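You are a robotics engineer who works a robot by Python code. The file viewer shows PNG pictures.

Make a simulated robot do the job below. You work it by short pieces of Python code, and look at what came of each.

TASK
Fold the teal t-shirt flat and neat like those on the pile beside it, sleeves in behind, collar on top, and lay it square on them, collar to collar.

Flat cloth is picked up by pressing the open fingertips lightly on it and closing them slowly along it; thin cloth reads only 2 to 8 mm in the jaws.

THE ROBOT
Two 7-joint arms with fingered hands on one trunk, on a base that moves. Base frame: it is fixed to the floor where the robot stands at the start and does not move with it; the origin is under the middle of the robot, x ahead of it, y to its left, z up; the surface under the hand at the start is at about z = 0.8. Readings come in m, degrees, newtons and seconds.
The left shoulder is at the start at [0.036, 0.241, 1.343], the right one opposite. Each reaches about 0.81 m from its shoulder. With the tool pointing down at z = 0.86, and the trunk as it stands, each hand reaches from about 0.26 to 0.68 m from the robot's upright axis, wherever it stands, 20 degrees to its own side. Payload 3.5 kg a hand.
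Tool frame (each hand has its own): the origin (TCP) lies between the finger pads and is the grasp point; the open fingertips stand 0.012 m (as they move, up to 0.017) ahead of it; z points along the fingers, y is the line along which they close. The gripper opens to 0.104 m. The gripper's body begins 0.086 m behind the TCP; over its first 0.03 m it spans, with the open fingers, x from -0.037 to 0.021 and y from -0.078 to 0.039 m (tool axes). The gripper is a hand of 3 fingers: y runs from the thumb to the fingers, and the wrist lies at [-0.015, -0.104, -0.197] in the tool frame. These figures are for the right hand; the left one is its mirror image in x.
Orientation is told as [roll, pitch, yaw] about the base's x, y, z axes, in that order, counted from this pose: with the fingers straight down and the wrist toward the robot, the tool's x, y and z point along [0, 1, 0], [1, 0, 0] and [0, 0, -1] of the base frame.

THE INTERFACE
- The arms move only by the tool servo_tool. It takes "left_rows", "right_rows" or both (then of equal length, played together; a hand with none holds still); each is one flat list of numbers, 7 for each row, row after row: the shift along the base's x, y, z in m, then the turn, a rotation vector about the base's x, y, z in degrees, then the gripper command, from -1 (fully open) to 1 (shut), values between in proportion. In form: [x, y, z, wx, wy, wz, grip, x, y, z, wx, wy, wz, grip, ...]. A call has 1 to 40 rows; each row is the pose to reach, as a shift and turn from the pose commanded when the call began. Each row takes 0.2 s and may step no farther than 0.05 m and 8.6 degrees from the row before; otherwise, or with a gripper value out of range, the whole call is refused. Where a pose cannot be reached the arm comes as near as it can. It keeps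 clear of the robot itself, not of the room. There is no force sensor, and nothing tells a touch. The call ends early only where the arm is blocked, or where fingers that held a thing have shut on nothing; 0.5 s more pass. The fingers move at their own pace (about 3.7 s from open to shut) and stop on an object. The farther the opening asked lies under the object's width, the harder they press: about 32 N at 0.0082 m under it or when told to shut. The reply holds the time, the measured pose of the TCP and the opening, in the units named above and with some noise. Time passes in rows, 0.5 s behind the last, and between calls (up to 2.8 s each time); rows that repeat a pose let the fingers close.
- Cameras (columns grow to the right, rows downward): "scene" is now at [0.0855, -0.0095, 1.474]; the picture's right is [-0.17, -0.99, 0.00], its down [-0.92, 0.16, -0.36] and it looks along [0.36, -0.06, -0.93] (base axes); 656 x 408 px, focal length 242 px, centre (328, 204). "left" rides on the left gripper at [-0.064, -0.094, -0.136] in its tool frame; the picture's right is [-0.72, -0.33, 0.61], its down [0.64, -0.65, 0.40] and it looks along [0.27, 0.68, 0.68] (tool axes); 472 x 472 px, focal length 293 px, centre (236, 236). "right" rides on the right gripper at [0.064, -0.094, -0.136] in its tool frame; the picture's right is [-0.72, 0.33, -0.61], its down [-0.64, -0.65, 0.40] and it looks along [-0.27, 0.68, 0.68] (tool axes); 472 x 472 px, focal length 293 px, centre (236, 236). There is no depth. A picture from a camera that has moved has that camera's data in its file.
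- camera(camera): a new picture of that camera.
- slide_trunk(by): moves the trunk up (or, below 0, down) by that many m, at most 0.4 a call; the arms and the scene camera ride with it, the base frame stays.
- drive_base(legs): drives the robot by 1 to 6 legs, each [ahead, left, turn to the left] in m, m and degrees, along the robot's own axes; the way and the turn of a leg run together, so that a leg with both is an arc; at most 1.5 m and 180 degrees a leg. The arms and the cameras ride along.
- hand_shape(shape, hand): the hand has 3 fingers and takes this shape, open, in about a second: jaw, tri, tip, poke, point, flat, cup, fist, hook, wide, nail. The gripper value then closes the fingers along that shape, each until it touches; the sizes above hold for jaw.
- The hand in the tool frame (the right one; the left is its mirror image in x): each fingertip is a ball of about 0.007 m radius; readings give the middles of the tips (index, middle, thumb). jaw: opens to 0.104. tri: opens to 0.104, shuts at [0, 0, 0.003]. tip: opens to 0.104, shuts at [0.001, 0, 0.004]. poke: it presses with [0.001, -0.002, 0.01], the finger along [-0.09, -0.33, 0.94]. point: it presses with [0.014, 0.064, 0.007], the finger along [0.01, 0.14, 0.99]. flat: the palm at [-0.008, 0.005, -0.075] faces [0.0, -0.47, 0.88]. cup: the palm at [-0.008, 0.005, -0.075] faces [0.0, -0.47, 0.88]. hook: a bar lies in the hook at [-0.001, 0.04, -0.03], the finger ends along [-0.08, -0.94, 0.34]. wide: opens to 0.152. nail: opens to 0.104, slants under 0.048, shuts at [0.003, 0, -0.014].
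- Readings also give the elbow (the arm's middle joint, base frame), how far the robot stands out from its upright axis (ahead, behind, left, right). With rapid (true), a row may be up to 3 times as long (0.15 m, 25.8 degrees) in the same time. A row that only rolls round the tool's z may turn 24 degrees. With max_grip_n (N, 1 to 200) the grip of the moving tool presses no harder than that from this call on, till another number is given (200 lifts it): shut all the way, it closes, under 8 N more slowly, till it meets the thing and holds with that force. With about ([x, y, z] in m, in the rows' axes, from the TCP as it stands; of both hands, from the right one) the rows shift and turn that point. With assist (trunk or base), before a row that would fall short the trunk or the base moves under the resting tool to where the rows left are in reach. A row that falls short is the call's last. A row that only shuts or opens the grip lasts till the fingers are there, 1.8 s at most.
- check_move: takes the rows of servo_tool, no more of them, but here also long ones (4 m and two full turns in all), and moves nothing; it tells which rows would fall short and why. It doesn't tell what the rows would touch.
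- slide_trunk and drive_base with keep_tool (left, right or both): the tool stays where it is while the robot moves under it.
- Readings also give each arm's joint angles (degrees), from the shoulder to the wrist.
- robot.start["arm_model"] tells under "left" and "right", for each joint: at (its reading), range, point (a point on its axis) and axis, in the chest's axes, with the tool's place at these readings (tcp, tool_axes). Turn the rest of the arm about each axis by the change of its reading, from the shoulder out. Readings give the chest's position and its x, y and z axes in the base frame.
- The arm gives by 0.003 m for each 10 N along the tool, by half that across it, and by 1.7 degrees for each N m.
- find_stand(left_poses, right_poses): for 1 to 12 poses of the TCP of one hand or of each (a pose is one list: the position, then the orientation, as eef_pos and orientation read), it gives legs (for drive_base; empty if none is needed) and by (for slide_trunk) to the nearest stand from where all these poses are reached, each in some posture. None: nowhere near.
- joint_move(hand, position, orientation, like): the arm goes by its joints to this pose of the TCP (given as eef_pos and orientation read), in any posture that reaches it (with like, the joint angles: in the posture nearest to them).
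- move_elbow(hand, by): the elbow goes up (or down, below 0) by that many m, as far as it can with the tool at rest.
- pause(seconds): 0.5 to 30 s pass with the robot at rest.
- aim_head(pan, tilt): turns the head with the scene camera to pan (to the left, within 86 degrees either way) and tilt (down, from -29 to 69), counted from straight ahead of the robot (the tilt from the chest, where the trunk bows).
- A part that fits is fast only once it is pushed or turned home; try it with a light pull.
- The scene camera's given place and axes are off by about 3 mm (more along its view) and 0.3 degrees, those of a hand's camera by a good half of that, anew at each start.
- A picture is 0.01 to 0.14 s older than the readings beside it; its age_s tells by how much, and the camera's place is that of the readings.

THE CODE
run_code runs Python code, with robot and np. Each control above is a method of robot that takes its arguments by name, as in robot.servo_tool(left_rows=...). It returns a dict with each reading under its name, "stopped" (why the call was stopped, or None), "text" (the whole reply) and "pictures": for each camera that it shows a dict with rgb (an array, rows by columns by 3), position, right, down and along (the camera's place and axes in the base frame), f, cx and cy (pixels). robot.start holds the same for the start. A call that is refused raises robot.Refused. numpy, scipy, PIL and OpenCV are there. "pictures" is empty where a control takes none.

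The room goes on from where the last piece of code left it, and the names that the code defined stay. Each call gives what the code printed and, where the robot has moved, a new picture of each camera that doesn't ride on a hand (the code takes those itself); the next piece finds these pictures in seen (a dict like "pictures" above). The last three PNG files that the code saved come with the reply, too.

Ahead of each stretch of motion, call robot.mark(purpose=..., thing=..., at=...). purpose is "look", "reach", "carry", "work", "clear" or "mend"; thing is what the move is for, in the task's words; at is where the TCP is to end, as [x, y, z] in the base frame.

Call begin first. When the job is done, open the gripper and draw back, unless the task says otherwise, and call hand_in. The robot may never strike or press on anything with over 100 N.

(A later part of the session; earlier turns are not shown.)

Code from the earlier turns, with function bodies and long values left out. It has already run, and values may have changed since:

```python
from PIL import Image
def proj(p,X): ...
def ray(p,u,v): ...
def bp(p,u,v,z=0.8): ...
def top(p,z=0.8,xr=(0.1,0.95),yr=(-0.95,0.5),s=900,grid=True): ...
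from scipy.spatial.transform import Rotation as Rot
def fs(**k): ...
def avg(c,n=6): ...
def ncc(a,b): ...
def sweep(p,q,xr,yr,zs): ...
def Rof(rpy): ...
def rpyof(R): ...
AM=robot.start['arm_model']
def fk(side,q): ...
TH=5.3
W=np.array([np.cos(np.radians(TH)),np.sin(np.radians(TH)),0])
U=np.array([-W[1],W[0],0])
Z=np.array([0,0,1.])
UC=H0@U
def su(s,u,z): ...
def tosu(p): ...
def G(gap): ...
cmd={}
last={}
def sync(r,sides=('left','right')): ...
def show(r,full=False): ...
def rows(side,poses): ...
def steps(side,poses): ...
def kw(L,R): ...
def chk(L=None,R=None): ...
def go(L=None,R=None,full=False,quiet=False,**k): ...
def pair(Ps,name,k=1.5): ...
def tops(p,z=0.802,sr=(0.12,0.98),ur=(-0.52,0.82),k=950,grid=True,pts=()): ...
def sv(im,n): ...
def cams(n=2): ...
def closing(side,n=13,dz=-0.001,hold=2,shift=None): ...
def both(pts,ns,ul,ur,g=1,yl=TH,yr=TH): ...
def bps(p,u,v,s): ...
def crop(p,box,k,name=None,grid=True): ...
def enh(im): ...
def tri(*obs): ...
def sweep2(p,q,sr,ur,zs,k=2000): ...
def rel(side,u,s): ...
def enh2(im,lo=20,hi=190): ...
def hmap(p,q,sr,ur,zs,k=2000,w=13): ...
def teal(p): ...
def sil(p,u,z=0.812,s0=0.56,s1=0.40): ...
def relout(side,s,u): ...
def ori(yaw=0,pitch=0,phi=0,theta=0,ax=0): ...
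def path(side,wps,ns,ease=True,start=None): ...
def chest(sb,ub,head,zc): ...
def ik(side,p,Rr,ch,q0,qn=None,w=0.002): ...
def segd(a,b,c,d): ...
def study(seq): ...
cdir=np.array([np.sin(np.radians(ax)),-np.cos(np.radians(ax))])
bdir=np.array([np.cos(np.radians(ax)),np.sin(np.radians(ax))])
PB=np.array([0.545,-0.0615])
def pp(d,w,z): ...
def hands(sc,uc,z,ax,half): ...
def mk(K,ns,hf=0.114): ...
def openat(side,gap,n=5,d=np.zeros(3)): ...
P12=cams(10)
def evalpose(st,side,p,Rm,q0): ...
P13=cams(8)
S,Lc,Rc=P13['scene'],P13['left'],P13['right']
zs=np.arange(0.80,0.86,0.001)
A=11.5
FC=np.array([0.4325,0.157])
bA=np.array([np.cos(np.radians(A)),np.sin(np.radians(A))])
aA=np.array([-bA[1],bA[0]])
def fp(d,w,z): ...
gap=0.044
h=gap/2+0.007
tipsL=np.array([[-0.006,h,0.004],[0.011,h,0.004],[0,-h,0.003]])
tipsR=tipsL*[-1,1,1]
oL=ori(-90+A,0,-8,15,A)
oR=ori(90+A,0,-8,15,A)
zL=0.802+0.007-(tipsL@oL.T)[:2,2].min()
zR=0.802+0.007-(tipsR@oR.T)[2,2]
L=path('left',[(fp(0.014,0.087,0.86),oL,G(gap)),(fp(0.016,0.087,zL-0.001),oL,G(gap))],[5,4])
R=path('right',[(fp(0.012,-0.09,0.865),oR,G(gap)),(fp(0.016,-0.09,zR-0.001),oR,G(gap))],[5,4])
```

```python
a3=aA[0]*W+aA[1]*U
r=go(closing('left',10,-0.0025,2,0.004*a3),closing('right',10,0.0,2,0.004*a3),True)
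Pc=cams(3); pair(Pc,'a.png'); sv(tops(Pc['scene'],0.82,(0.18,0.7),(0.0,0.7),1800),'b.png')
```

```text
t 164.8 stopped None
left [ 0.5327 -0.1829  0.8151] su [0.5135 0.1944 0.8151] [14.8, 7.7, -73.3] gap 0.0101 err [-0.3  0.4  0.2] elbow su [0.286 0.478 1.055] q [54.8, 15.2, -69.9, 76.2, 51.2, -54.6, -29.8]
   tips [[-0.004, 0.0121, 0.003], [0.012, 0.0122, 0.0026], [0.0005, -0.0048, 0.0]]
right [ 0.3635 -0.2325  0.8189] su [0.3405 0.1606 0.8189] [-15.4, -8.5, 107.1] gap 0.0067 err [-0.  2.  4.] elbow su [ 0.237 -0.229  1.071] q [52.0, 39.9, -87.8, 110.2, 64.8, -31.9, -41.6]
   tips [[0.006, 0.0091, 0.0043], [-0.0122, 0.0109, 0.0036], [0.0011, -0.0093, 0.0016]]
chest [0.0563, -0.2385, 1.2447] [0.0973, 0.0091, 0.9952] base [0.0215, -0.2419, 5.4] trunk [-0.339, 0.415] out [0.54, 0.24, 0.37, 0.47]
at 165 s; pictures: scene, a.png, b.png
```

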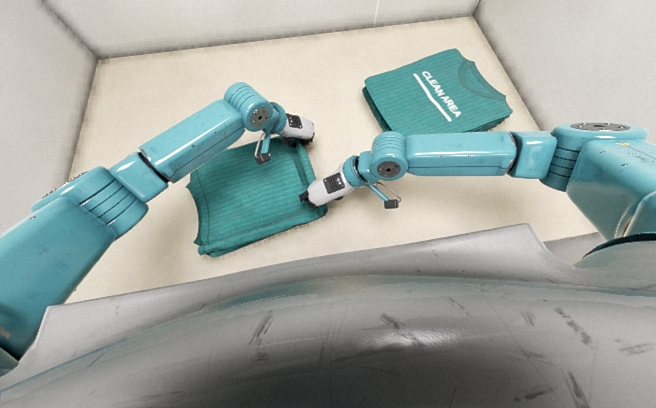

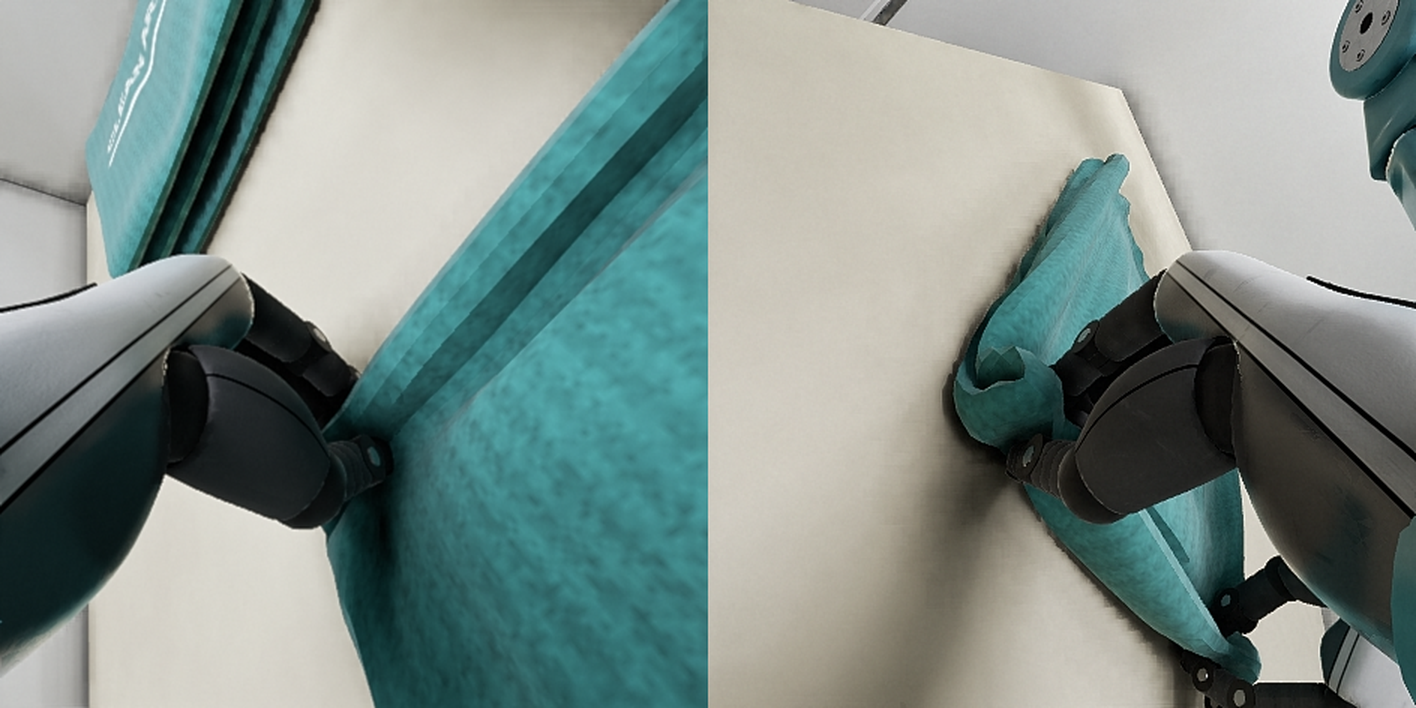

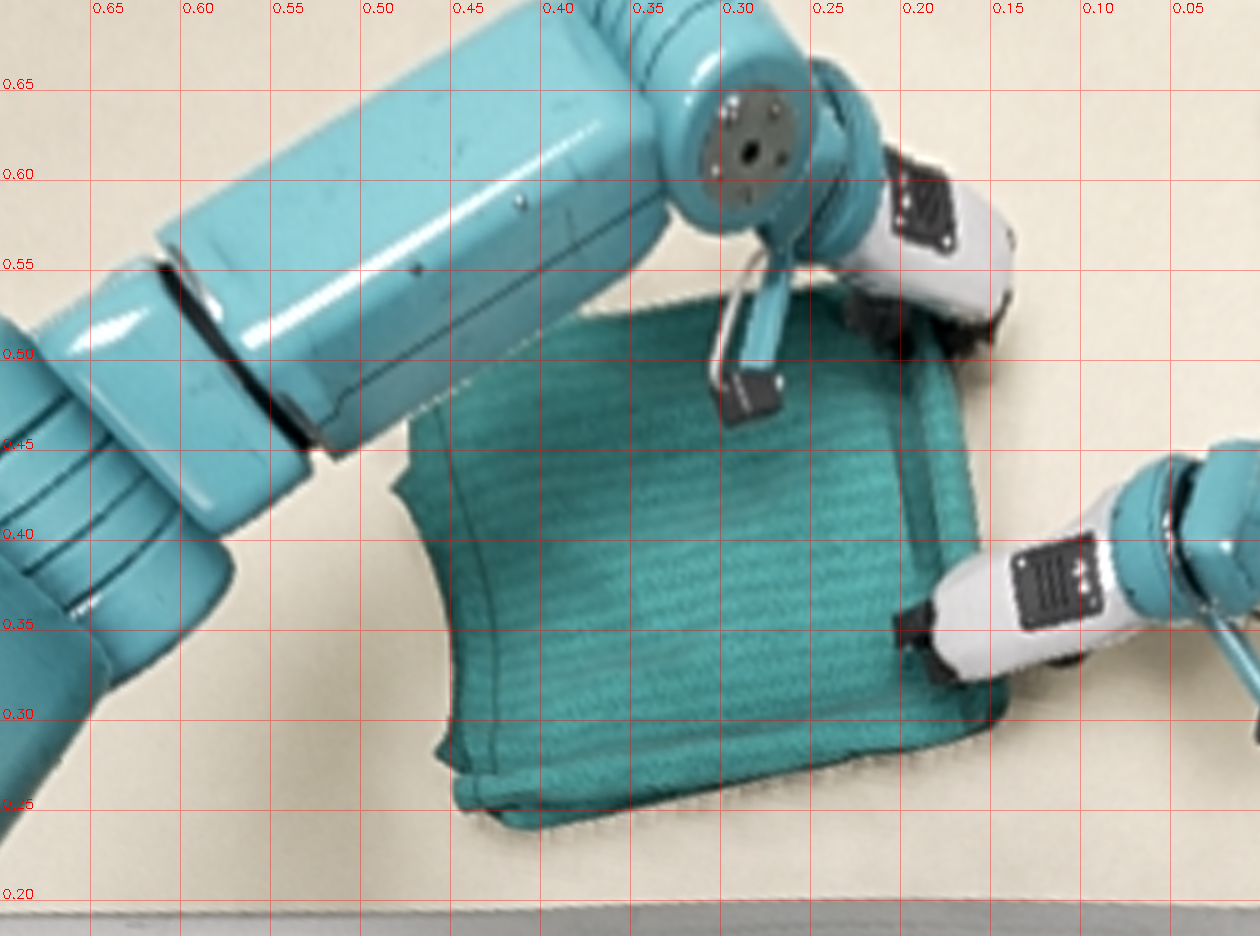

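```python
robot.mark(purpose='carry',thing='teal t-shirt',at=[float(x) for x in pp(0.02,-0.09,0.885)])
r=robot.slide_trunk(by=0.10); sync(r); show(r,True)
hf=np.linalg.norm((cmd['left'][0]-cmd['right'][0])[:2])/2; print(hf)
def mk2(K,ns,hf=hf,dz=0.0):
    L=path('left',[(hands(s,u,z,a,hf)[0],ori(-90+a,0,l[0],l[1],a),1) for s,u,z,a,l,r_ in K],ns)
    R=path('right',[(hands(s,u,z+dz,a,hf)[1],ori(90+a,0,r_[0],r_[1],a),1) for s,u,z,a,l,r_ in K],ns)
    return L,R
K=[(0.437,0.21,1.03,A,(0,15),(0,15)),(0.46,0.22,1.16,A+2,(10,20),(12,18)),(0.54,0.19,1.225,22,(20,26),(26,24)),(0.62,0.16,1.235,30,(28,30),(38,30))]
L,R=mk2(K,[5,5,5,6]); ok=chk(L,R)
Pc=cams(2); pair(Pc,'a.png')
```

```text
t 167.0 stopped None
left [ 0.5333 -0.1827  0.9129] su [0.5141 0.1945 0.9129] [15.1, 7.6, -73.2] gap 0.0086 err [0. 0. 0.] elbow su [0.258 0.453 1.141] q [47.3, 10.2, -58.9, 69.7, 47.5, -57.9, -39.4]
   tips [[-0.0058, 0.0123, 0.0023], [0.0102, 0.0118, 0.0038], [0.0002, -0.0067, 0.0017]]
right [ 0.364  -0.2336  0.9136] su [0.3409 0.1595 0.9136] [-15.1, -8.1, 107.1] gap 0.0056 err [0. 0. 0.] elbow su [ 0.206 -0.219  1.153] q [43.0, 37.5, -78.5, 105.4, 69.5, -37.5, -50.9]
   tips [[0.006, 0.0091, 0.0043], [-0.0118, 0.0109, 0.0041], [0.0012, -0.0089, 0.0021]]
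chest [0.0377, -0.2401, 1.3452] [0.0434, 0.0042, 0.9991] base [0.0215, -0.2419, 5.4] trunk [-0.439, 0.315] out [0.54, 0.24, 0.35, 0.47]
0.0883930144298745
left 21 steps (np.float64(0.0323), np.float64(3.4))
right 21 steps (np.float64(0.032), np.float64(4.05))
every row is in reach
at 167 s; pictures: scene, a.png
```

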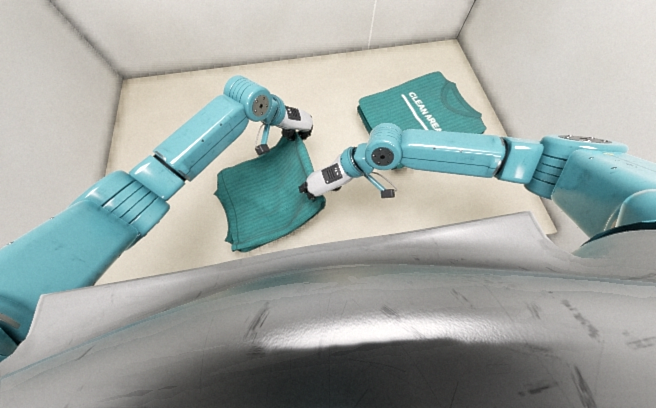

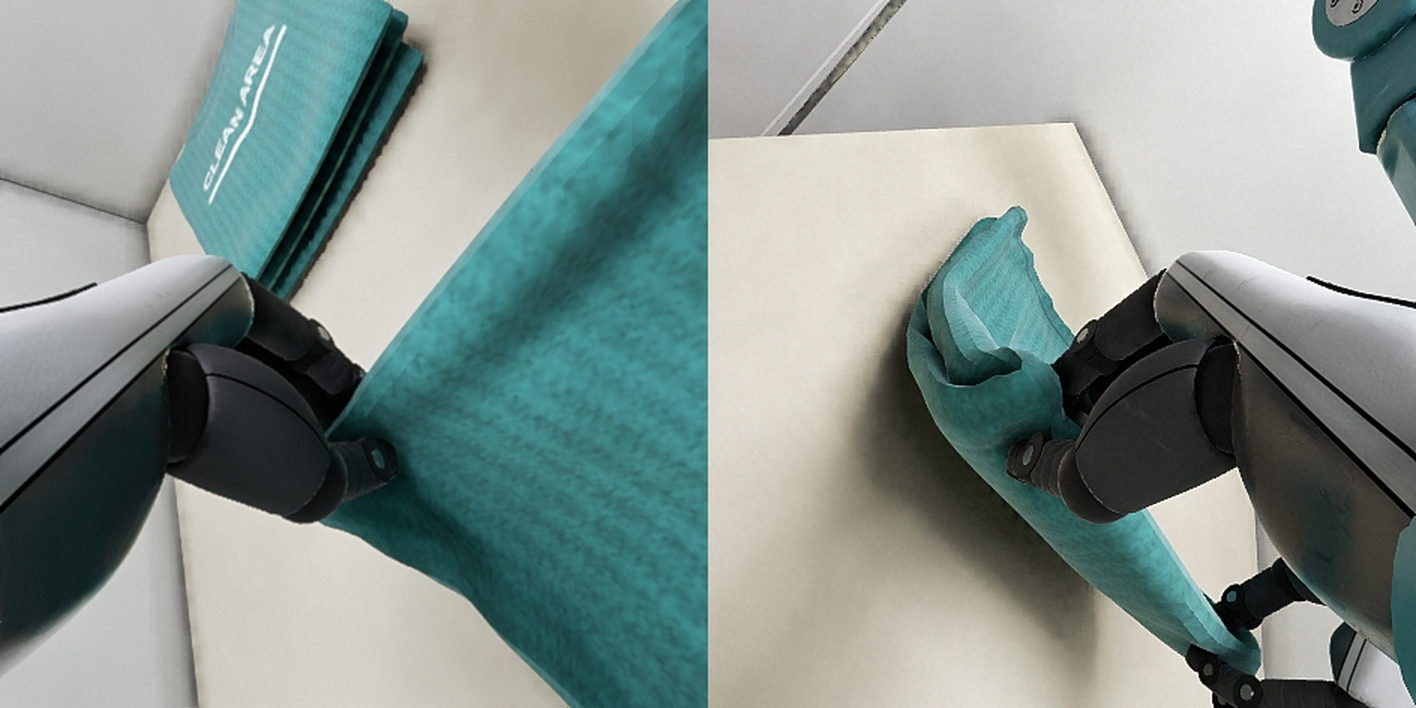

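```python
L,R=mk2(K,[5,6,6,7])
if chk(L,R): r=go(L,R,True)
Pc=cams(3); pair(Pc,'a.png'); sv(crop(Pc['scene'],(160,0,480,200),4),'b.png')
```

```text
left 24 steps (np.float64(0.0321), np.float64(2.83))
right 24 steps (np.float64(0.0319), np.float64(3.39))
every row is in reach
t 172.9 stopped None
left [ 0.7137 -0.1566  1.2359] su [0.6962 0.2039 1.2359] [30.1, -27.9, -54.8] gap 0.0049 err [-0.3 -0.4  0.9] elbow su [0.316 0.45  1.235] q [66.9, 8.4, -39.1, 68.7, 42.1, -46.7, -26.1]
   tips [[-0.0062, 0.0112, 0.0035], [0.0095, 0.0116, 0.0051], [0.0015, -0.0058, 0.0016]]
right [ 0.5696 -0.2591  1.2355] su [0.5432 0.1151 1.2355] [-30.0, 38.0, 125.2] gap 0.0024 err [-0.2 -0.7  0.5] elbow su [ 0.329 -0.135  1.347] q [91.0, 20.0, -69.6, 88.0, 76.0, -89.1, -72.9]
   tips [[0.007, 0.0081, 0.0043], [-0.0088, 0.0077, 0.0031], [0.0036, -0.0112, 0.0033]]
chest [0.0374, -0.2403, 1.3453] [0.0431, 0.004, 0.9991] base [0.0215, -0.2419, 5.4] trunk [-0.439, 0.315] out [0.72, 0.24, 0.34, 0.39]
at 173 s; pictures: scene, a.png, b.png
```

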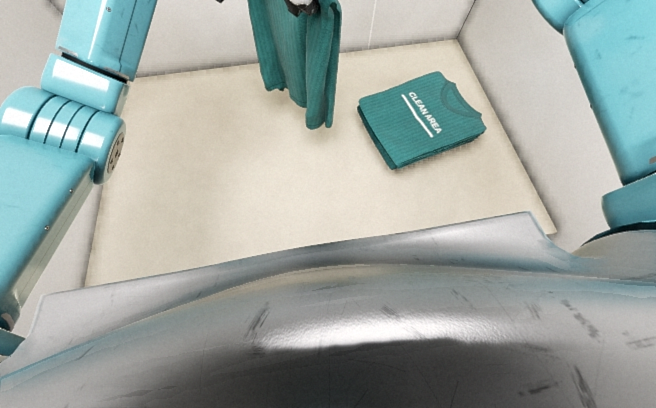

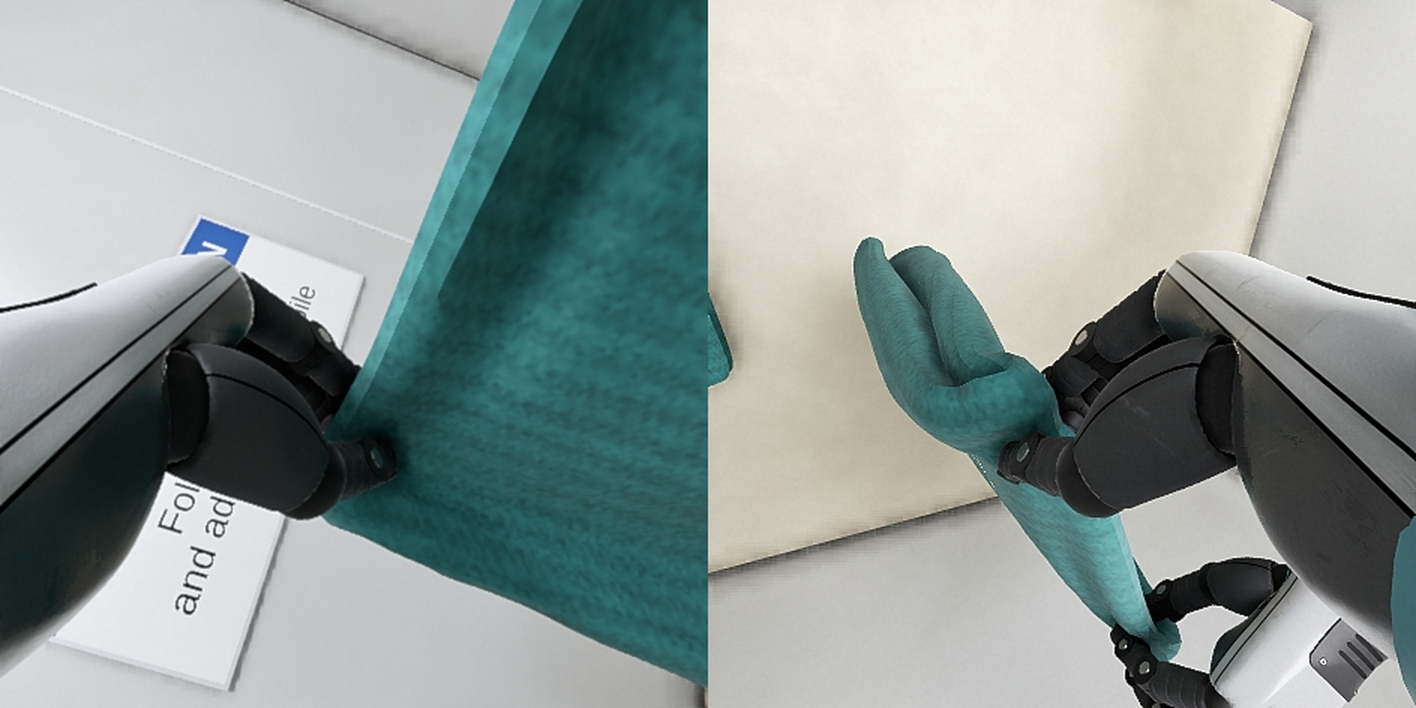

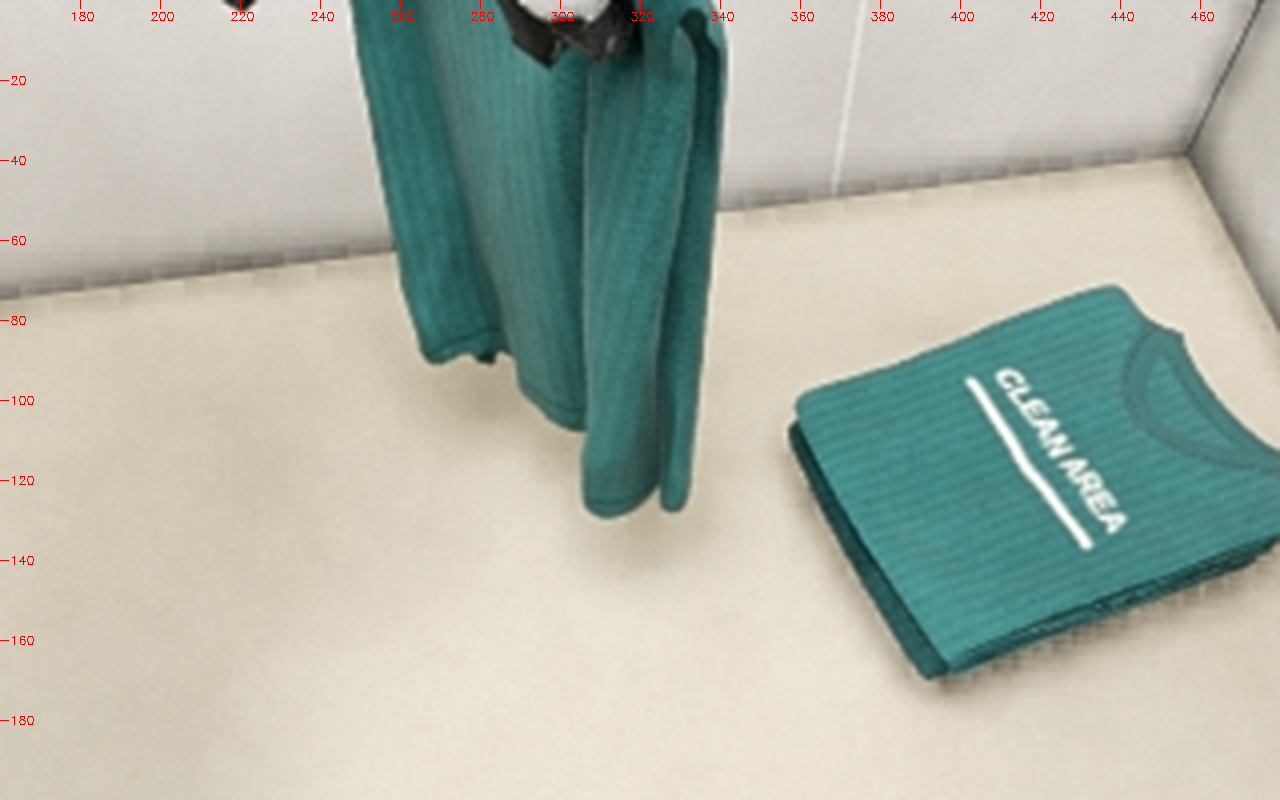

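```python
print('bottom',tri((Pc['scene'],(329,127)),(Pc['right'],(108,159))),tri((Pc['scene'],(312,129)),(Pc['right'],(140,165))))
import re
base=np.array([0.0215,-0.2419,0])
for zz in (0.80,):
  for ang in (0,-25,-45,-70):
    d=Rot.from_euler('z',TH+ang,degrees=True).apply([1,0,0]); Rm=Rof([0,50,TH+ang])
    rs=np.arange(0.26,0.03,-0.01)
    poses=[(su(0.45,-0.05,1.05),ori(30,10),1),(base+d*0.30+Z*0.88,Rm,1)]+[(base+d*q+Z*zz,Rm,1) for q in rs]
    t=robot.check_move(**kw(None,poses))['text'].split('\n')[0]
    m=re.search(r'row (\d+)',t); print(ang,None if not m or int(m.group(1))<3 else round(rs[int(m.group(1))-3],2),t[:60],t[t.find('('):][:110])
```

```text
bottom (array([0.5159, 0.0975, 0.9337]), np.float64(0.0001)) (array([0.5247, 0.1427, 0.9232]), np.float64(0.0012))
0 0.11 right hand would fall short: row 18, 19, 20, 21, 22, 23, 24, (row 18: the arm would meet the robot's body; short by 0.011 m and 0.0 degrees; no clear posture reaches the l
-25 0.11 right hand would fall short: row 18, 19, 20, 21, 22, 23, 24, (row 18: the arm would meet the robot's body; short by 0.011 m and 0.0 degrees; no clear posture reaches the l
-45 None right hand would fall short: row 2, 3, 4, 5, 6, 7, 8, 9, 10, (row 2: joint 7 at its end (1 is at the shoulder); short by 0.109 m and 105.0 degrees; no clear posture reache
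-70 None right hand would fall short: row 2, 3, 18, 19, 20, 21, 22, 2 (row 2: joint 7 at its end (1 is at the shoulder); short by 0.116 m and 75.0 degrees; no clear posture reaches
at 173 s; pictures: scene
```

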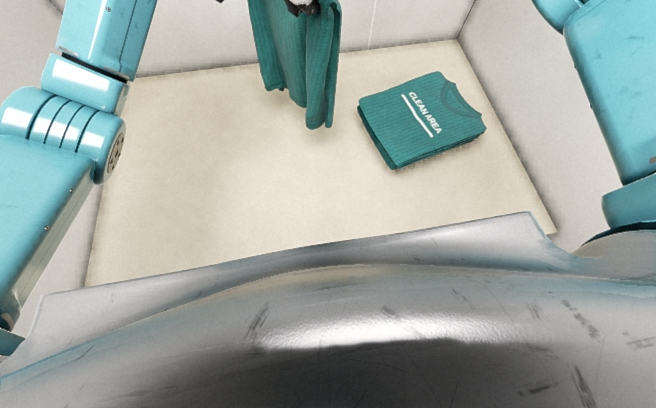

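```python
Ps=cams(3)
pair(Ps,'a.png')
sv(np.array(Image.fromarray(Ps['scene']['rgb']).resize((1312,816),Image.LANCZOS)),'b.png')
print(last['text'])
print(PB,cdir,bdir,UC)
```

```text
clock: 172.9
left_eef_pos: [0.7137, -0.1566, 1.2359]
left_orientation: [30.1, -27.9, -54.8]
left_finger_gap: 0.0049
left_shape: jaw
left_fingertips: [[-0.0062, 0.0112, 0.0035], [0.0095, 0.0116, 0.0051], [0.0015, -0.0058, 0.0016]]
left_joint angles: [66.9, 8.4, -39.1, 68.7, 42.1, -46.7, -26.1]
left_elbow: [0.312, 0.053, 1.235]
right_eef_pos: [0.5696, -0.2591, 1.2355]
right_orientation: [-30.0, 38.0, 125.2]
right_finger_gap: 0.0024
right_shape: jaw
right_fingertips: [[0.007, 0.0081, 0.0043], [-0.0088, 0.0077, 0.0031], [0.0036, -0.0112, 0.0033]]
right_joint angles: [91.0, 20.0, -69.6, 88.0, 76.0, -89.1, -72.9]
right_elbow: [0.379, -0.528, 1.347]
left joints allow a turn about the tool's z of: [50.0, -70.0]
right joints allow a turn about the tool's z of: [200.0, -130.0]
trunk travel left (down, up): [-0.439, 0.315]
robot x, y, heading: [0.0215, -0.2419, 5.4]
stands out: [0.72, 0.24, 0.34, 0.39]
chest position: [0.0374, -0.2403, 1.3453]
chest axes: [[0.9947, 0.0935, -0.0433], [-0.0936, 0.9956, 0.0001], [0.0431, 0.004, 0.9991]]
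head pan, tilt: [-9.8, 68.7]
[ 0.545  -0.0615] [ 0.25206936 -0.96770917] [0.96770917 0.25206936] -0.42571921784142736
at 173 s; pictures: a.png, b.png
```

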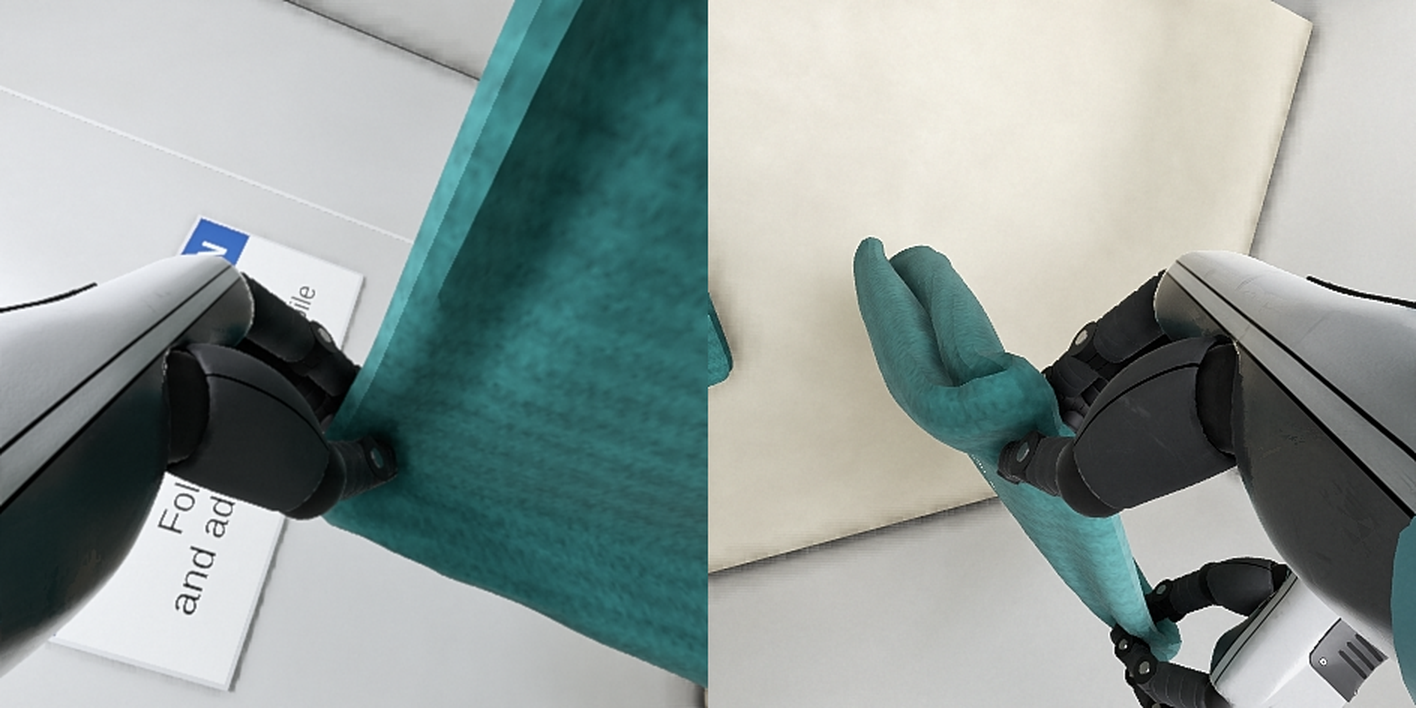

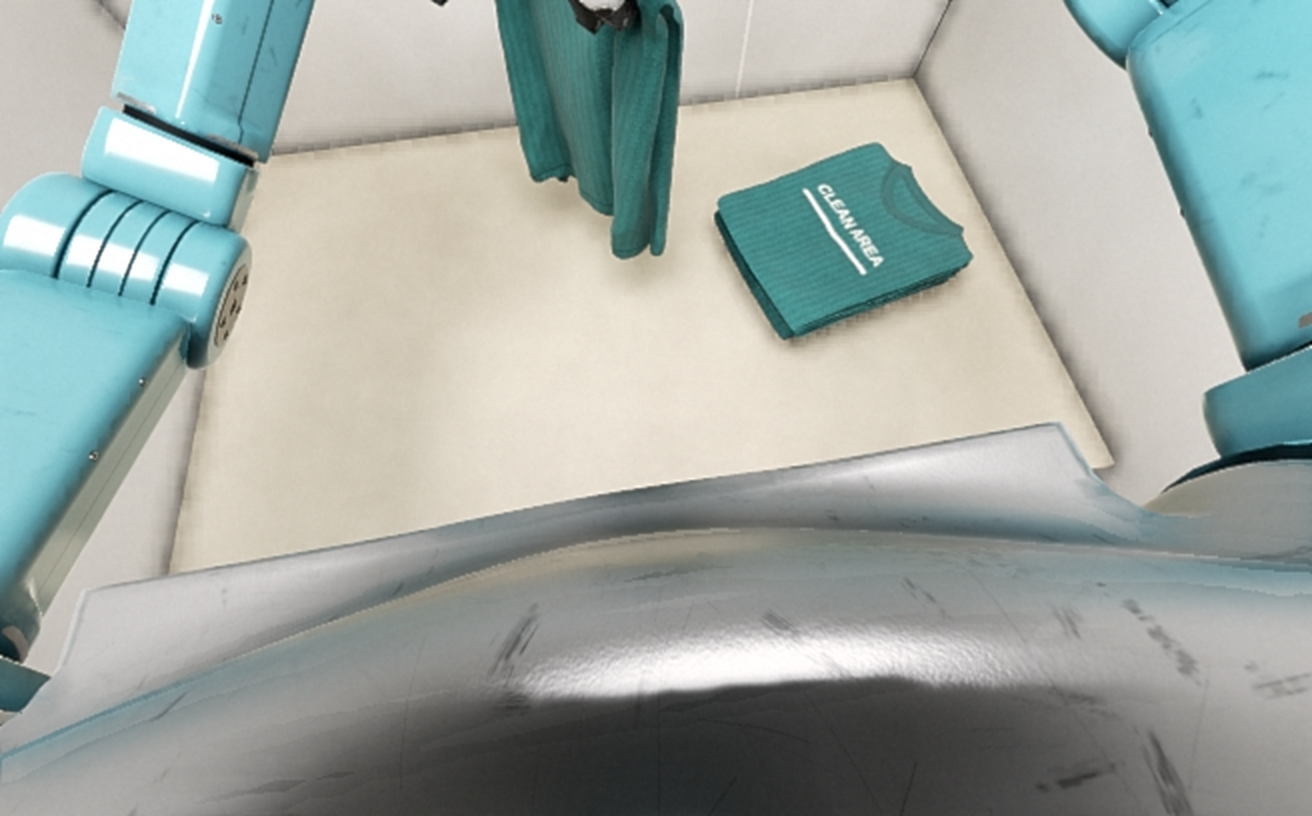

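```python
print(AM['right']['range'], AM['left']['range'])
def PP(d,w,z): return tosu(pp(d,w,z))
ax=14.6
def poses(d,z,l,r_):
    s,u,_=PP(d,0,z); f,n=hands(s,u,z,ax,hf)
    return (f,ori(-90+ax,0,l[0],l[1],ax)),(n,ori(90+ax,0,r_[0],r_[1],ax))
for st in [(0,-0.04,-25,1.345),(0,0.0,-30,1.345),(0.0,0.03,-30,1.345),(0.0,0.0,-20,1.345)]:
    print('==',st)
    q={'left':np.array([50,15,-30,70,30,-50,-20.]),'right':np.array([50,15,-30,80,40,-60,-40.])}
    for d,z,l,r_ in [(0.34,1.19,(40,40),(55,35)),(0.17,1.04,(40,30),(50,30)),(0.02,0.88,(35,15),(45,20))]:
        A,B=poses(d,z,l,r_)
        for side,(p,Rm) in (('left',A),('right',B)):
            t,P_=evalpose(st,side,p,Rm,q[side]); print(d,t)
```

```text
[[-66.0, 170.0], [-23.0, 147.0], [-147.0, 147.0], [2.0, 144.0], [-164.0, 164.0], [-115.0, 115.0], [-172.0, 172.0]] [[-66.0, 170.0], [-23.0, 147.0], [-147.0, 147.0], [2.0, 144.0], [-164.0, 164.0], [-115.0, 115.0], [-172.0, 172.0]]
== (0, -0.04, -25, 1.345)
0.34 l e  0 R0.579 q[ 71. -12. -25.  24.   4.  -7. -15.] el[ 0.36 -0.02  1.26] worst_u -0.06 wr[ 0.56 -0.22  1.25]
0.34 r e  0 R0.505 q[  67.    4.  -33.   71.   29.  -96. -122.] el[ 0.19 -0.4   1.24] worst_u -0.46 wr[ 0.43 -0.36  1.37]
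0.17 l e  0 R0.510 q[ 34.  10. -17.  69.  60. -21. -66.] el[0.31 0.13 1.1 ] worst_u -0.07 wr[ 0.54 -0.04  1.11]
0.17 r e  0 R0.488 q[  48.   -7.  -47.   78.   17.  -91. -100.] el[ 0.16 -0.32  1.15] worst_u -0.39 wr[ 0.4  -0.2   1.23]
0.02 l e  0 R0.555 q[  26.   13.    8.   47.   91.  -50. -111.] el[0.3  0.16 1.09] worst_u 0.05 wr[0.55 0.12 0.98]
0.02 r e  6 R0.563 q[ 54. -23. -89.  41.  40. -63. -69.] el[ 0.18 -0.23  1.18] worst_u -0.23 wr[ 0.39 -0.07  1.09]
== (0, 0.0, -30, 1.345)
0.34 l e  3 R0.583 q[ 77. -15.  -1.  12. -23.  -1. -10.] el[ 0.36 -0.02  1.29] worst_u -0.02 wr[ 0.56 -0.22  1.25]
0.34 r e  0 R0.534 q[  71.   -1.  -32.   58.   29.  -90. -130.] el[ 0.17 -0.35  1.26] worst_u -0.41 wr[ 0.43 -0.36  1.37]
0.17 l e  0 R0.508 q[ 34.  14. -23.  70.  46. -15. -46.] el[0.34 0.15 1.11] worst_u -0.06 wr[ 0.54 -0.04  1.11]
0.17 r e  0 R0.503 q[  50.   -9.  -46.   72.   19.  -88. -107.] el[ 0.14 -0.28  1.16] worst_u -0.36 wr[ 0.4  -0.2   1.23]
0.02 l e  0 R0.545 q[  22.   13.    8.   53.   90.  -46. -107.] el[0.3  0.19 1.08] worst_u 0.05 wr[0.55 0.12 0.98]
0.02 r e  5 R0.565 q[ 55. -23. -89.  40.  41. -61. -76.] el[ 0.17 -0.21  1.18] worst_u -0.21 wr[ 0.39 -0.06  1.09]
== (0.0, 0.03, -30, 1.345)
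0.34 l e 24 R0.583 q[ 77. -15. -20.  12. -68.  -4.  55.] el[0.36 0.   1.29] worst_u 0.00 wr[ 0.54 -0.2   1.25]
0.34 r e  0 R0.543 q[  73.    0.  -29.   54.   29.  -88. -134.] el[ 0.17 -0.33  1.27] worst_u -0.38 wr[ 0.43 -0.36  1.37]
0.17 l e  0 R0.522 q[ 39.  13. -29.  64.  38. -11. -34.] el[0.35 0.17 1.12] worst_u -0.03 wr[ 0.54 -0.04  1.11]
0.17 r e  0 R0.503 q[  50.   -6.  -44.   72.   20.  -87. -110.] el[ 0.14 -0.27  1.16] worst_u -0.35 wr[ 0.4  -0.2   1.23]
0.02 l e  0 R0.549 q[  25.   11.    6.   51.   90.  -43. -108.] el[0.3  0.2  1.08] worst_u 0.07 wr[0.55 0.12 0.98]
0.02 r e  0 R0.566 q[ 47. -23. -68.  39.  23. -66. -86.] el[ 0.15 -0.17  1.16] worst_u -0.19 wr[ 0.4  -0.06  1.09]
== (0.0, 0.0, -20, 1.345)
0.34 l e 44 R0.583 q[ 76. -23. -11.  11. -18.  -0.  -7.] el[0.33 0.   1.29] worst_u 0.00 wr[ 0.53 -0.19  1.25]
0.34 r e  0 R0.492 q[  64.   12.  -26.   76.   29.  -99. -126.] el[ 0.19 -0.38  1.22] worst_u -0.45 wr[ 0.43 -0.36  1.37]
0.17 l e  0 R0.546 q[ 53.  12. -57.  52.  10.  -1.  14.] el[0.36 0.17 1.17] worst_u -0.01 wr[ 0.54 -0.04  1.11]
0.17 r e  0 R0.465 q[  45.    2.  -41.   86.   18.  -94. -103.] el[ 0.16 -0.31  1.14] worst_u -0.39 wr[ 0.4  -0.2   1.23]
0.02 l e  0 R0.574 q[  38.    5.    5.   31.   90.  -48. -119.] el[0.31 0.17 1.12] worst_u 0.12 wr[0.55 0.12 0.98]
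0.02 r e  0 R0.545 q[ 35. -20. -46.  53.   1. -75. -89.] el[ 0.15 -0.18  1.12] worst_u -0.24 wr[ 0.4  -0.06  1.09]
at 173 s; pictures: none, as the robot has not moved
```

```python
for st in [(0,-0.03,-27,1.345),(0,-0.02,-30,1.345),(0,-0.03,-27,1.30),(0,-0.02,-30,1.30)]:
    print('==',st)
    q={'left':np.array([50,15,-30,70,30,-50,-20.]),'right':np.array([50,15,-30,80,40,-60,-40.])}
    for d,z,l,r_ in [(0.36,1.21,(42,40),(55,35)),(0.35,1.165,(42,40),(55,35)),(0.17,0.99,(40,30),(48,28)),(0.02,0.875,(35,20),(40,20))]:
        A,B=poses(d,z,l,r_)
        for side,(p,Rm) in (('left',A),('right',B)):
            t,P_=evalpose(st,side,p,Rm,q[side]); print(d,t)
def rel(st,d,z):
    s,u,_=PP(d,0,z); a=np.radians(-st[2]); ds,du=s-st[0],u-st[1]
    return ds*np.cos(a)-du*np.sin(a), ds*np.sin(a)+du*np.cos(a)+0.183, ax-st[2]
st=(0,-0.025,-29)
s_,u_,a_=rel(st,0.35,1.22); print(s_,u_,a_)
L,R=mk2([(s_,u_,1.22,a_,(42,40),(55,35))],[8])
chk(L,R)
```

```text
== (0, -0.03, -27, 1.345)
0.36 l e  8 R0.583 q[ 78. -16. -11.  11.  -7.  -0. -15.] el[ 0.36 -0.04  1.3 ] worst_u -0.04 wr[ 0.56 -0.23  1.26]
0.36 r e  0 R0.526 q[  72.    2.  -32.   63.   30.  -94. -127.] el[ 0.19 -0.39  1.26] worst_u -0.45 wr[ 0.43 -0.38  1.39]
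0.35 l e  8 R0.583 q[ 74. -15. -12.  11.   2.   4. -23.] el[ 0.36 -0.04  1.28] worst_u -0.04 wr[ 0.56 -0.22  1.22]
0.35 r e  0 R0.519 q[  66.    2.  -33.   66.   28.  -91. -126.] el[ 0.18 -0.38  1.23] worst_u -0.45 wr[ 0.43 -0.37  1.35]
0.17 l e  0 R0.532 q[ 40.  21. -45.  60.  -3.   2.  20.] el[0.35 0.16 1.13] worst_u -0.05 wr[ 0.54 -0.04  1.06]
0.17 r e  0 R0.513 q[  45.  -10.  -46.   68.   15.  -84. -104.] el[ 0.15 -0.29  1.14] worst_u -0.37 wr[ 0.41 -0.21  1.19]
0.02 l e  0 R0.544 q[  21.   12.    8.   53.   92.  -44. -114.] el[0.28 0.17 1.07] worst_u 0.04 wr[0.53 0.12 0.97]
0.02 r e  4 R0.567 q[ 55. -23. -88.  38.  46. -59. -75.] el[ 0.18 -0.23  1.18] worst_u -0.23 wr[ 0.4  -0.08  1.09]
== (0, -0.02, -30, 1.345)
0.36 l e  2 R0.583 q[ 78. -14.  -4.  12. -14.  -1. -14.] el[ 0.36 -0.04  1.3 ] worst_u -0.04 wr[ 0.56 -0.24  1.26]
0.36 r e  0 R0.541 q[  75.   -2.  -32.   55.   30.  -90. -130.] el[ 0.18 -0.37  1.28] worst_u -0.42 wr[ 0.43 -0.38  1.39]
0.35 l e  2 R0.583 q[ 74. -13.  -8.  12.   6.   4. -31.] el[ 0.36 -0.04  1.28] worst_u -0.04 wr[ 0.56 -0.23  1.22]
0.35 r e  0 R0.534 q[  69.   -2.  -33.   59.   28.  -88. -129.] el[ 0.17 -0.37  1.24] worst_u -0.43 wr[ 0.43 -0.37  1.35]
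0.17 l e  0 R0.525 q[ 37.  23. -41.  63.   3.   0.  12.] el[0.36 0.16 1.12] worst_u -0.05 wr[ 0.54 -0.04  1.06]
0.17 r e  0 R0.523 q[  47.  -13.  -46.   64.   15.  -82. -106.] el[ 0.14 -0.28  1.15] worst_u -0.35 wr[ 0.41 -0.21  1.19]
0.02 l e  0 R0.537 q[  18.   13.   10.   57.   92.  -43. -112.] el[0.28 0.18 1.07] worst_u 0.03 wr[0.53 0.12 0.97]
0.02 r e  8 R0.565 q[ 55. -23. -89.  40.  47. -58. -77.] el[ 0.17 -0.23  1.18] worst_u -0.23 wr[ 0.39 -0.09  1.09]
== (0, -0.03, -27, 1.3)
0.36 l e  0 R0.577 q[ 77. -12. -25.  28.  -0. -13.  -8.] el[ 0.37 -0.03  1.24] worst_u -0.07 wr[ 0.56 -0.24  1.26]
0.36 r e  0 R0.523 q[  78.    2.  -32.   64.   32.  -99. -125.] el[ 0.2  -0.4   1.24] worst_u -0.45 wr[ 0.43 -0.38  1.39]
0.35 l e  0 R0.573 q[ 71. -10. -26.  32.  -5. -11.  -4.] el[ 0.37 -0.02  1.21] worst_u -0.08 wr[ 0.56 -0.23  1.21]
0.35 r e  0 R0.512 q[  72.    3.  -33.   68.   31.  -96. -124.] el[ 0.19 -0.39  1.21] worst_u -0.46 wr[ 0.43 -0.37  1.35]
0.17 l e  0 R0.501 q[ 33.  13. -19.  73.  55. -19. -58.] el[0.32 0.14 1.05] worst_u -0.08 wr[ 0.54 -0.04  1.06]
0.17 r e  0 R0.494 q[  50.   -8.  -47.   76.   19.  -91. -100.] el[ 0.16 -0.31  1.11] worst_u -0.39 wr[ 0.41 -0.21  1.19]
0.02 l e  0 R0.508 q[ 17.  15.   6.  70.  85. -43. -97.] el[0.27 0.19 1.02] worst_u -0.00 wr[0.53 0.12 0.97]
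0.02 r e  0 R0.549 q[ 47. -23. -64.  50.  23. -76. -81.] el[ 0.17 -0.23  1.11] worst_u -0.26 wr[ 0.4  -0.08  1.09]
== (0, -0.02, -30, 1.3)
0.36 l e  0 R0.571 q[ 75.  -8. -26.  34.  -3. -17.  -4.] el[ 0.38 -0.03  1.22] worst_u -0.09 wr[ 0.56 -0.24  1.26]
0.36 r e  0 R0.538 q[  81.   -2.  -32.   57.   32.  -95. -129.] el[ 0.19 -0.38  1.25] worst_u -0.43 wr[ 0.43 -0.38  1.39]
0.35 l e  0 R0.567 q[ 68.  -7. -26.  38.  -8. -15.  -0.] el[ 0.38 -0.02  1.19] worst_u -0.09 wr[ 0.56 -0.23  1.21]
0.35 r e  0 R0.527 q[  74.   -1.  -34.   62.   31.  -93. -127.] el[ 0.18 -0.38  1.22] worst_u -0.44 wr[ 0.43 -0.37  1.35]
0.17 l e  0 R0.494 q[ 31.  16. -19.  76.  48. -17. -49.] el[0.33 0.15 1.05] worst_u -0.08 wr[ 0.54 -0.04  1.06]
0.17 r e  0 R0.504 q[  51.  -11.  -48.   72.   19.  -89. -102.] el[ 0.16 -0.3   1.12] worst_u -0.37 wr[ 0.41 -0.21  1.19]
0.02 l e  0 R0.500 q[ 14.  16.   7.  73.  85. -41. -95.] el[0.27 0.2  1.02] worst_u -0.01 wr[0.53 0.12 0.97]
0.02 r e  0 R0.555 q[ 56. -23. -79.  47.  39. -70. -76.] el[ 0.18 -0.23  1.14] worst_u -0.24 wr[ 0.4  -0.08  1.09]
0.7357301318374464 0.16183747222055228 43.6
left 8 steps (np.float64(0.0194), np.float64(4.63))
right 8 steps (np.float64(0.0239), np.float64(4.48))
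every row is in reach
at 173 s; pictures: scene
```

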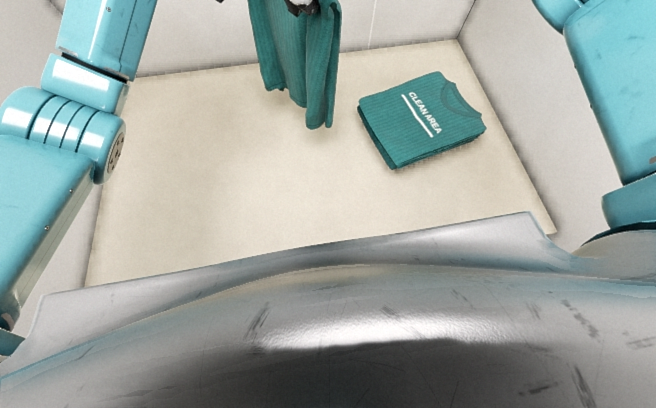

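```python
st=(0,-0.015,-30)
robot.mark(purpose='carry',thing='teal t-shirt',at=[float(x) for x in pp(0.35,0,1.215)])
r=robot.slide_trunk(by=-0.045,keep_tool='both'); sync(r); show(r,True)
s_,u_,a_=rel(st,0.35,1.215); print(s_,u_,a_)
L,R=mk2([(s_,u_,1.215,a_,(42,40),(55,35))],[8])
if chk(L,R):
    r=go(L,R,True)
    def after(p,st):
        s,u,z=tosu(p); ds,du=s-0,u-0.183; a=np.radians(st[2])
        return np.array([st[0]+ds*np.cos(a)-du*np.sin(a),st[1]+ds*np.sin(a)+du*np.cos(a),z]).round(3)
    print('right elbow after drive',after(r['right_elbow'],st))
    Ps=cams(2); pair(Ps,'a.png')
    sv(np.array(Image.fromarray(Ps['scene']['rgb']).resize((1312,816),Image.LANCZOS)),'b.png')
```

```text
t 175.0 stopped None
left [ 0.7136 -0.1567  1.2364] su [0.6961 0.2038 1.2364] [30.2, -27.9, -54.8] gap 0.0049 err [0. 0. 0.] elbow su [0.331 0.451 1.212] q [72.3, 8.6, -38.5, 70.9, 42.6, -52.0, -23.5]
   tips [[-0.0062, 0.0112, 0.0035], [0.0095, 0.0116, 0.0051], [0.0015, -0.0058, 0.0016]]
right [ 0.5693 -0.2587  1.2357] su [0.543  0.1155 1.2357] [-30.0, 38.0, 125.2] gap 0.0024 err [0. 0. 0.] elbow su [ 0.335 -0.131  1.33 ] q [97.3, 19.1, -68.1, 86.5, 80.0, -92.7, -72.6]
   tips [[0.007, 0.0081, 0.0043], [-0.0088, 0.0077, 0.0031], [0.0036, -0.0112, 0.0033]]
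chest [0.0447, -0.2396, 1.3014] [0.0636, 0.006, 0.998] base [0.0215, -0.2419, 5.4] trunk [-0.394, 0.36] out [0.72, 0.24, 0.34, 0.39]
0.7409874136108259 0.1660207026271749 44.6
left 8 steps (np.float64(0.0207), np.float64(4.77))
right 8 steps (np.float64(0.0252), np.float64(4.63))
every row is in reach
t 177.6 stopped None
left [ 0.8188 -0.1224  1.2143] su [0.804  0.2282 1.2143] [39.5, -41.9, -39.7] gap 0.0048 err [ 0.1  0.1 -0.7] elbow su [0.334 0.382 1.228] q [75.8, -4.9, -35.9, 36.1, -0.9, -18.8, 5.1]
   tips [[-0.0062, 0.0112, 0.0035], [0.0095, 0.0116, 0.0051], [0.0019, -0.0068, 0.0015]]
right [ 0.7054 -0.2578  1.2146] su [0.6786 0.1039 1.2146] [-35.3, 54.8, 139.6] gap 0.0022 err [ 0.5 -0.  -0.4] elbow su [ 0.343 -0.083  1.323] q [96.8, 10.2, -73.0, 56.7, 71.1, -78.8, -115.0]
   tips [[0.006, 0.0075, 0.0041], [-0.0086, 0.0069, 0.0031], [0.0038, -0.0107, 0.0032]]
chest [0.0451, -0.2396, 1.2996] [0.0646, 0.006, 0.9979] base [0.0215, -0.2419, 5.4] trunk [-0.394, 0.36] out [0.83, 0.24, 0.3, 0.34]
right elbow after drive [ 0.164 -0.417  1.323]
at 179 s; pictures: scene, a.png, b.png
```

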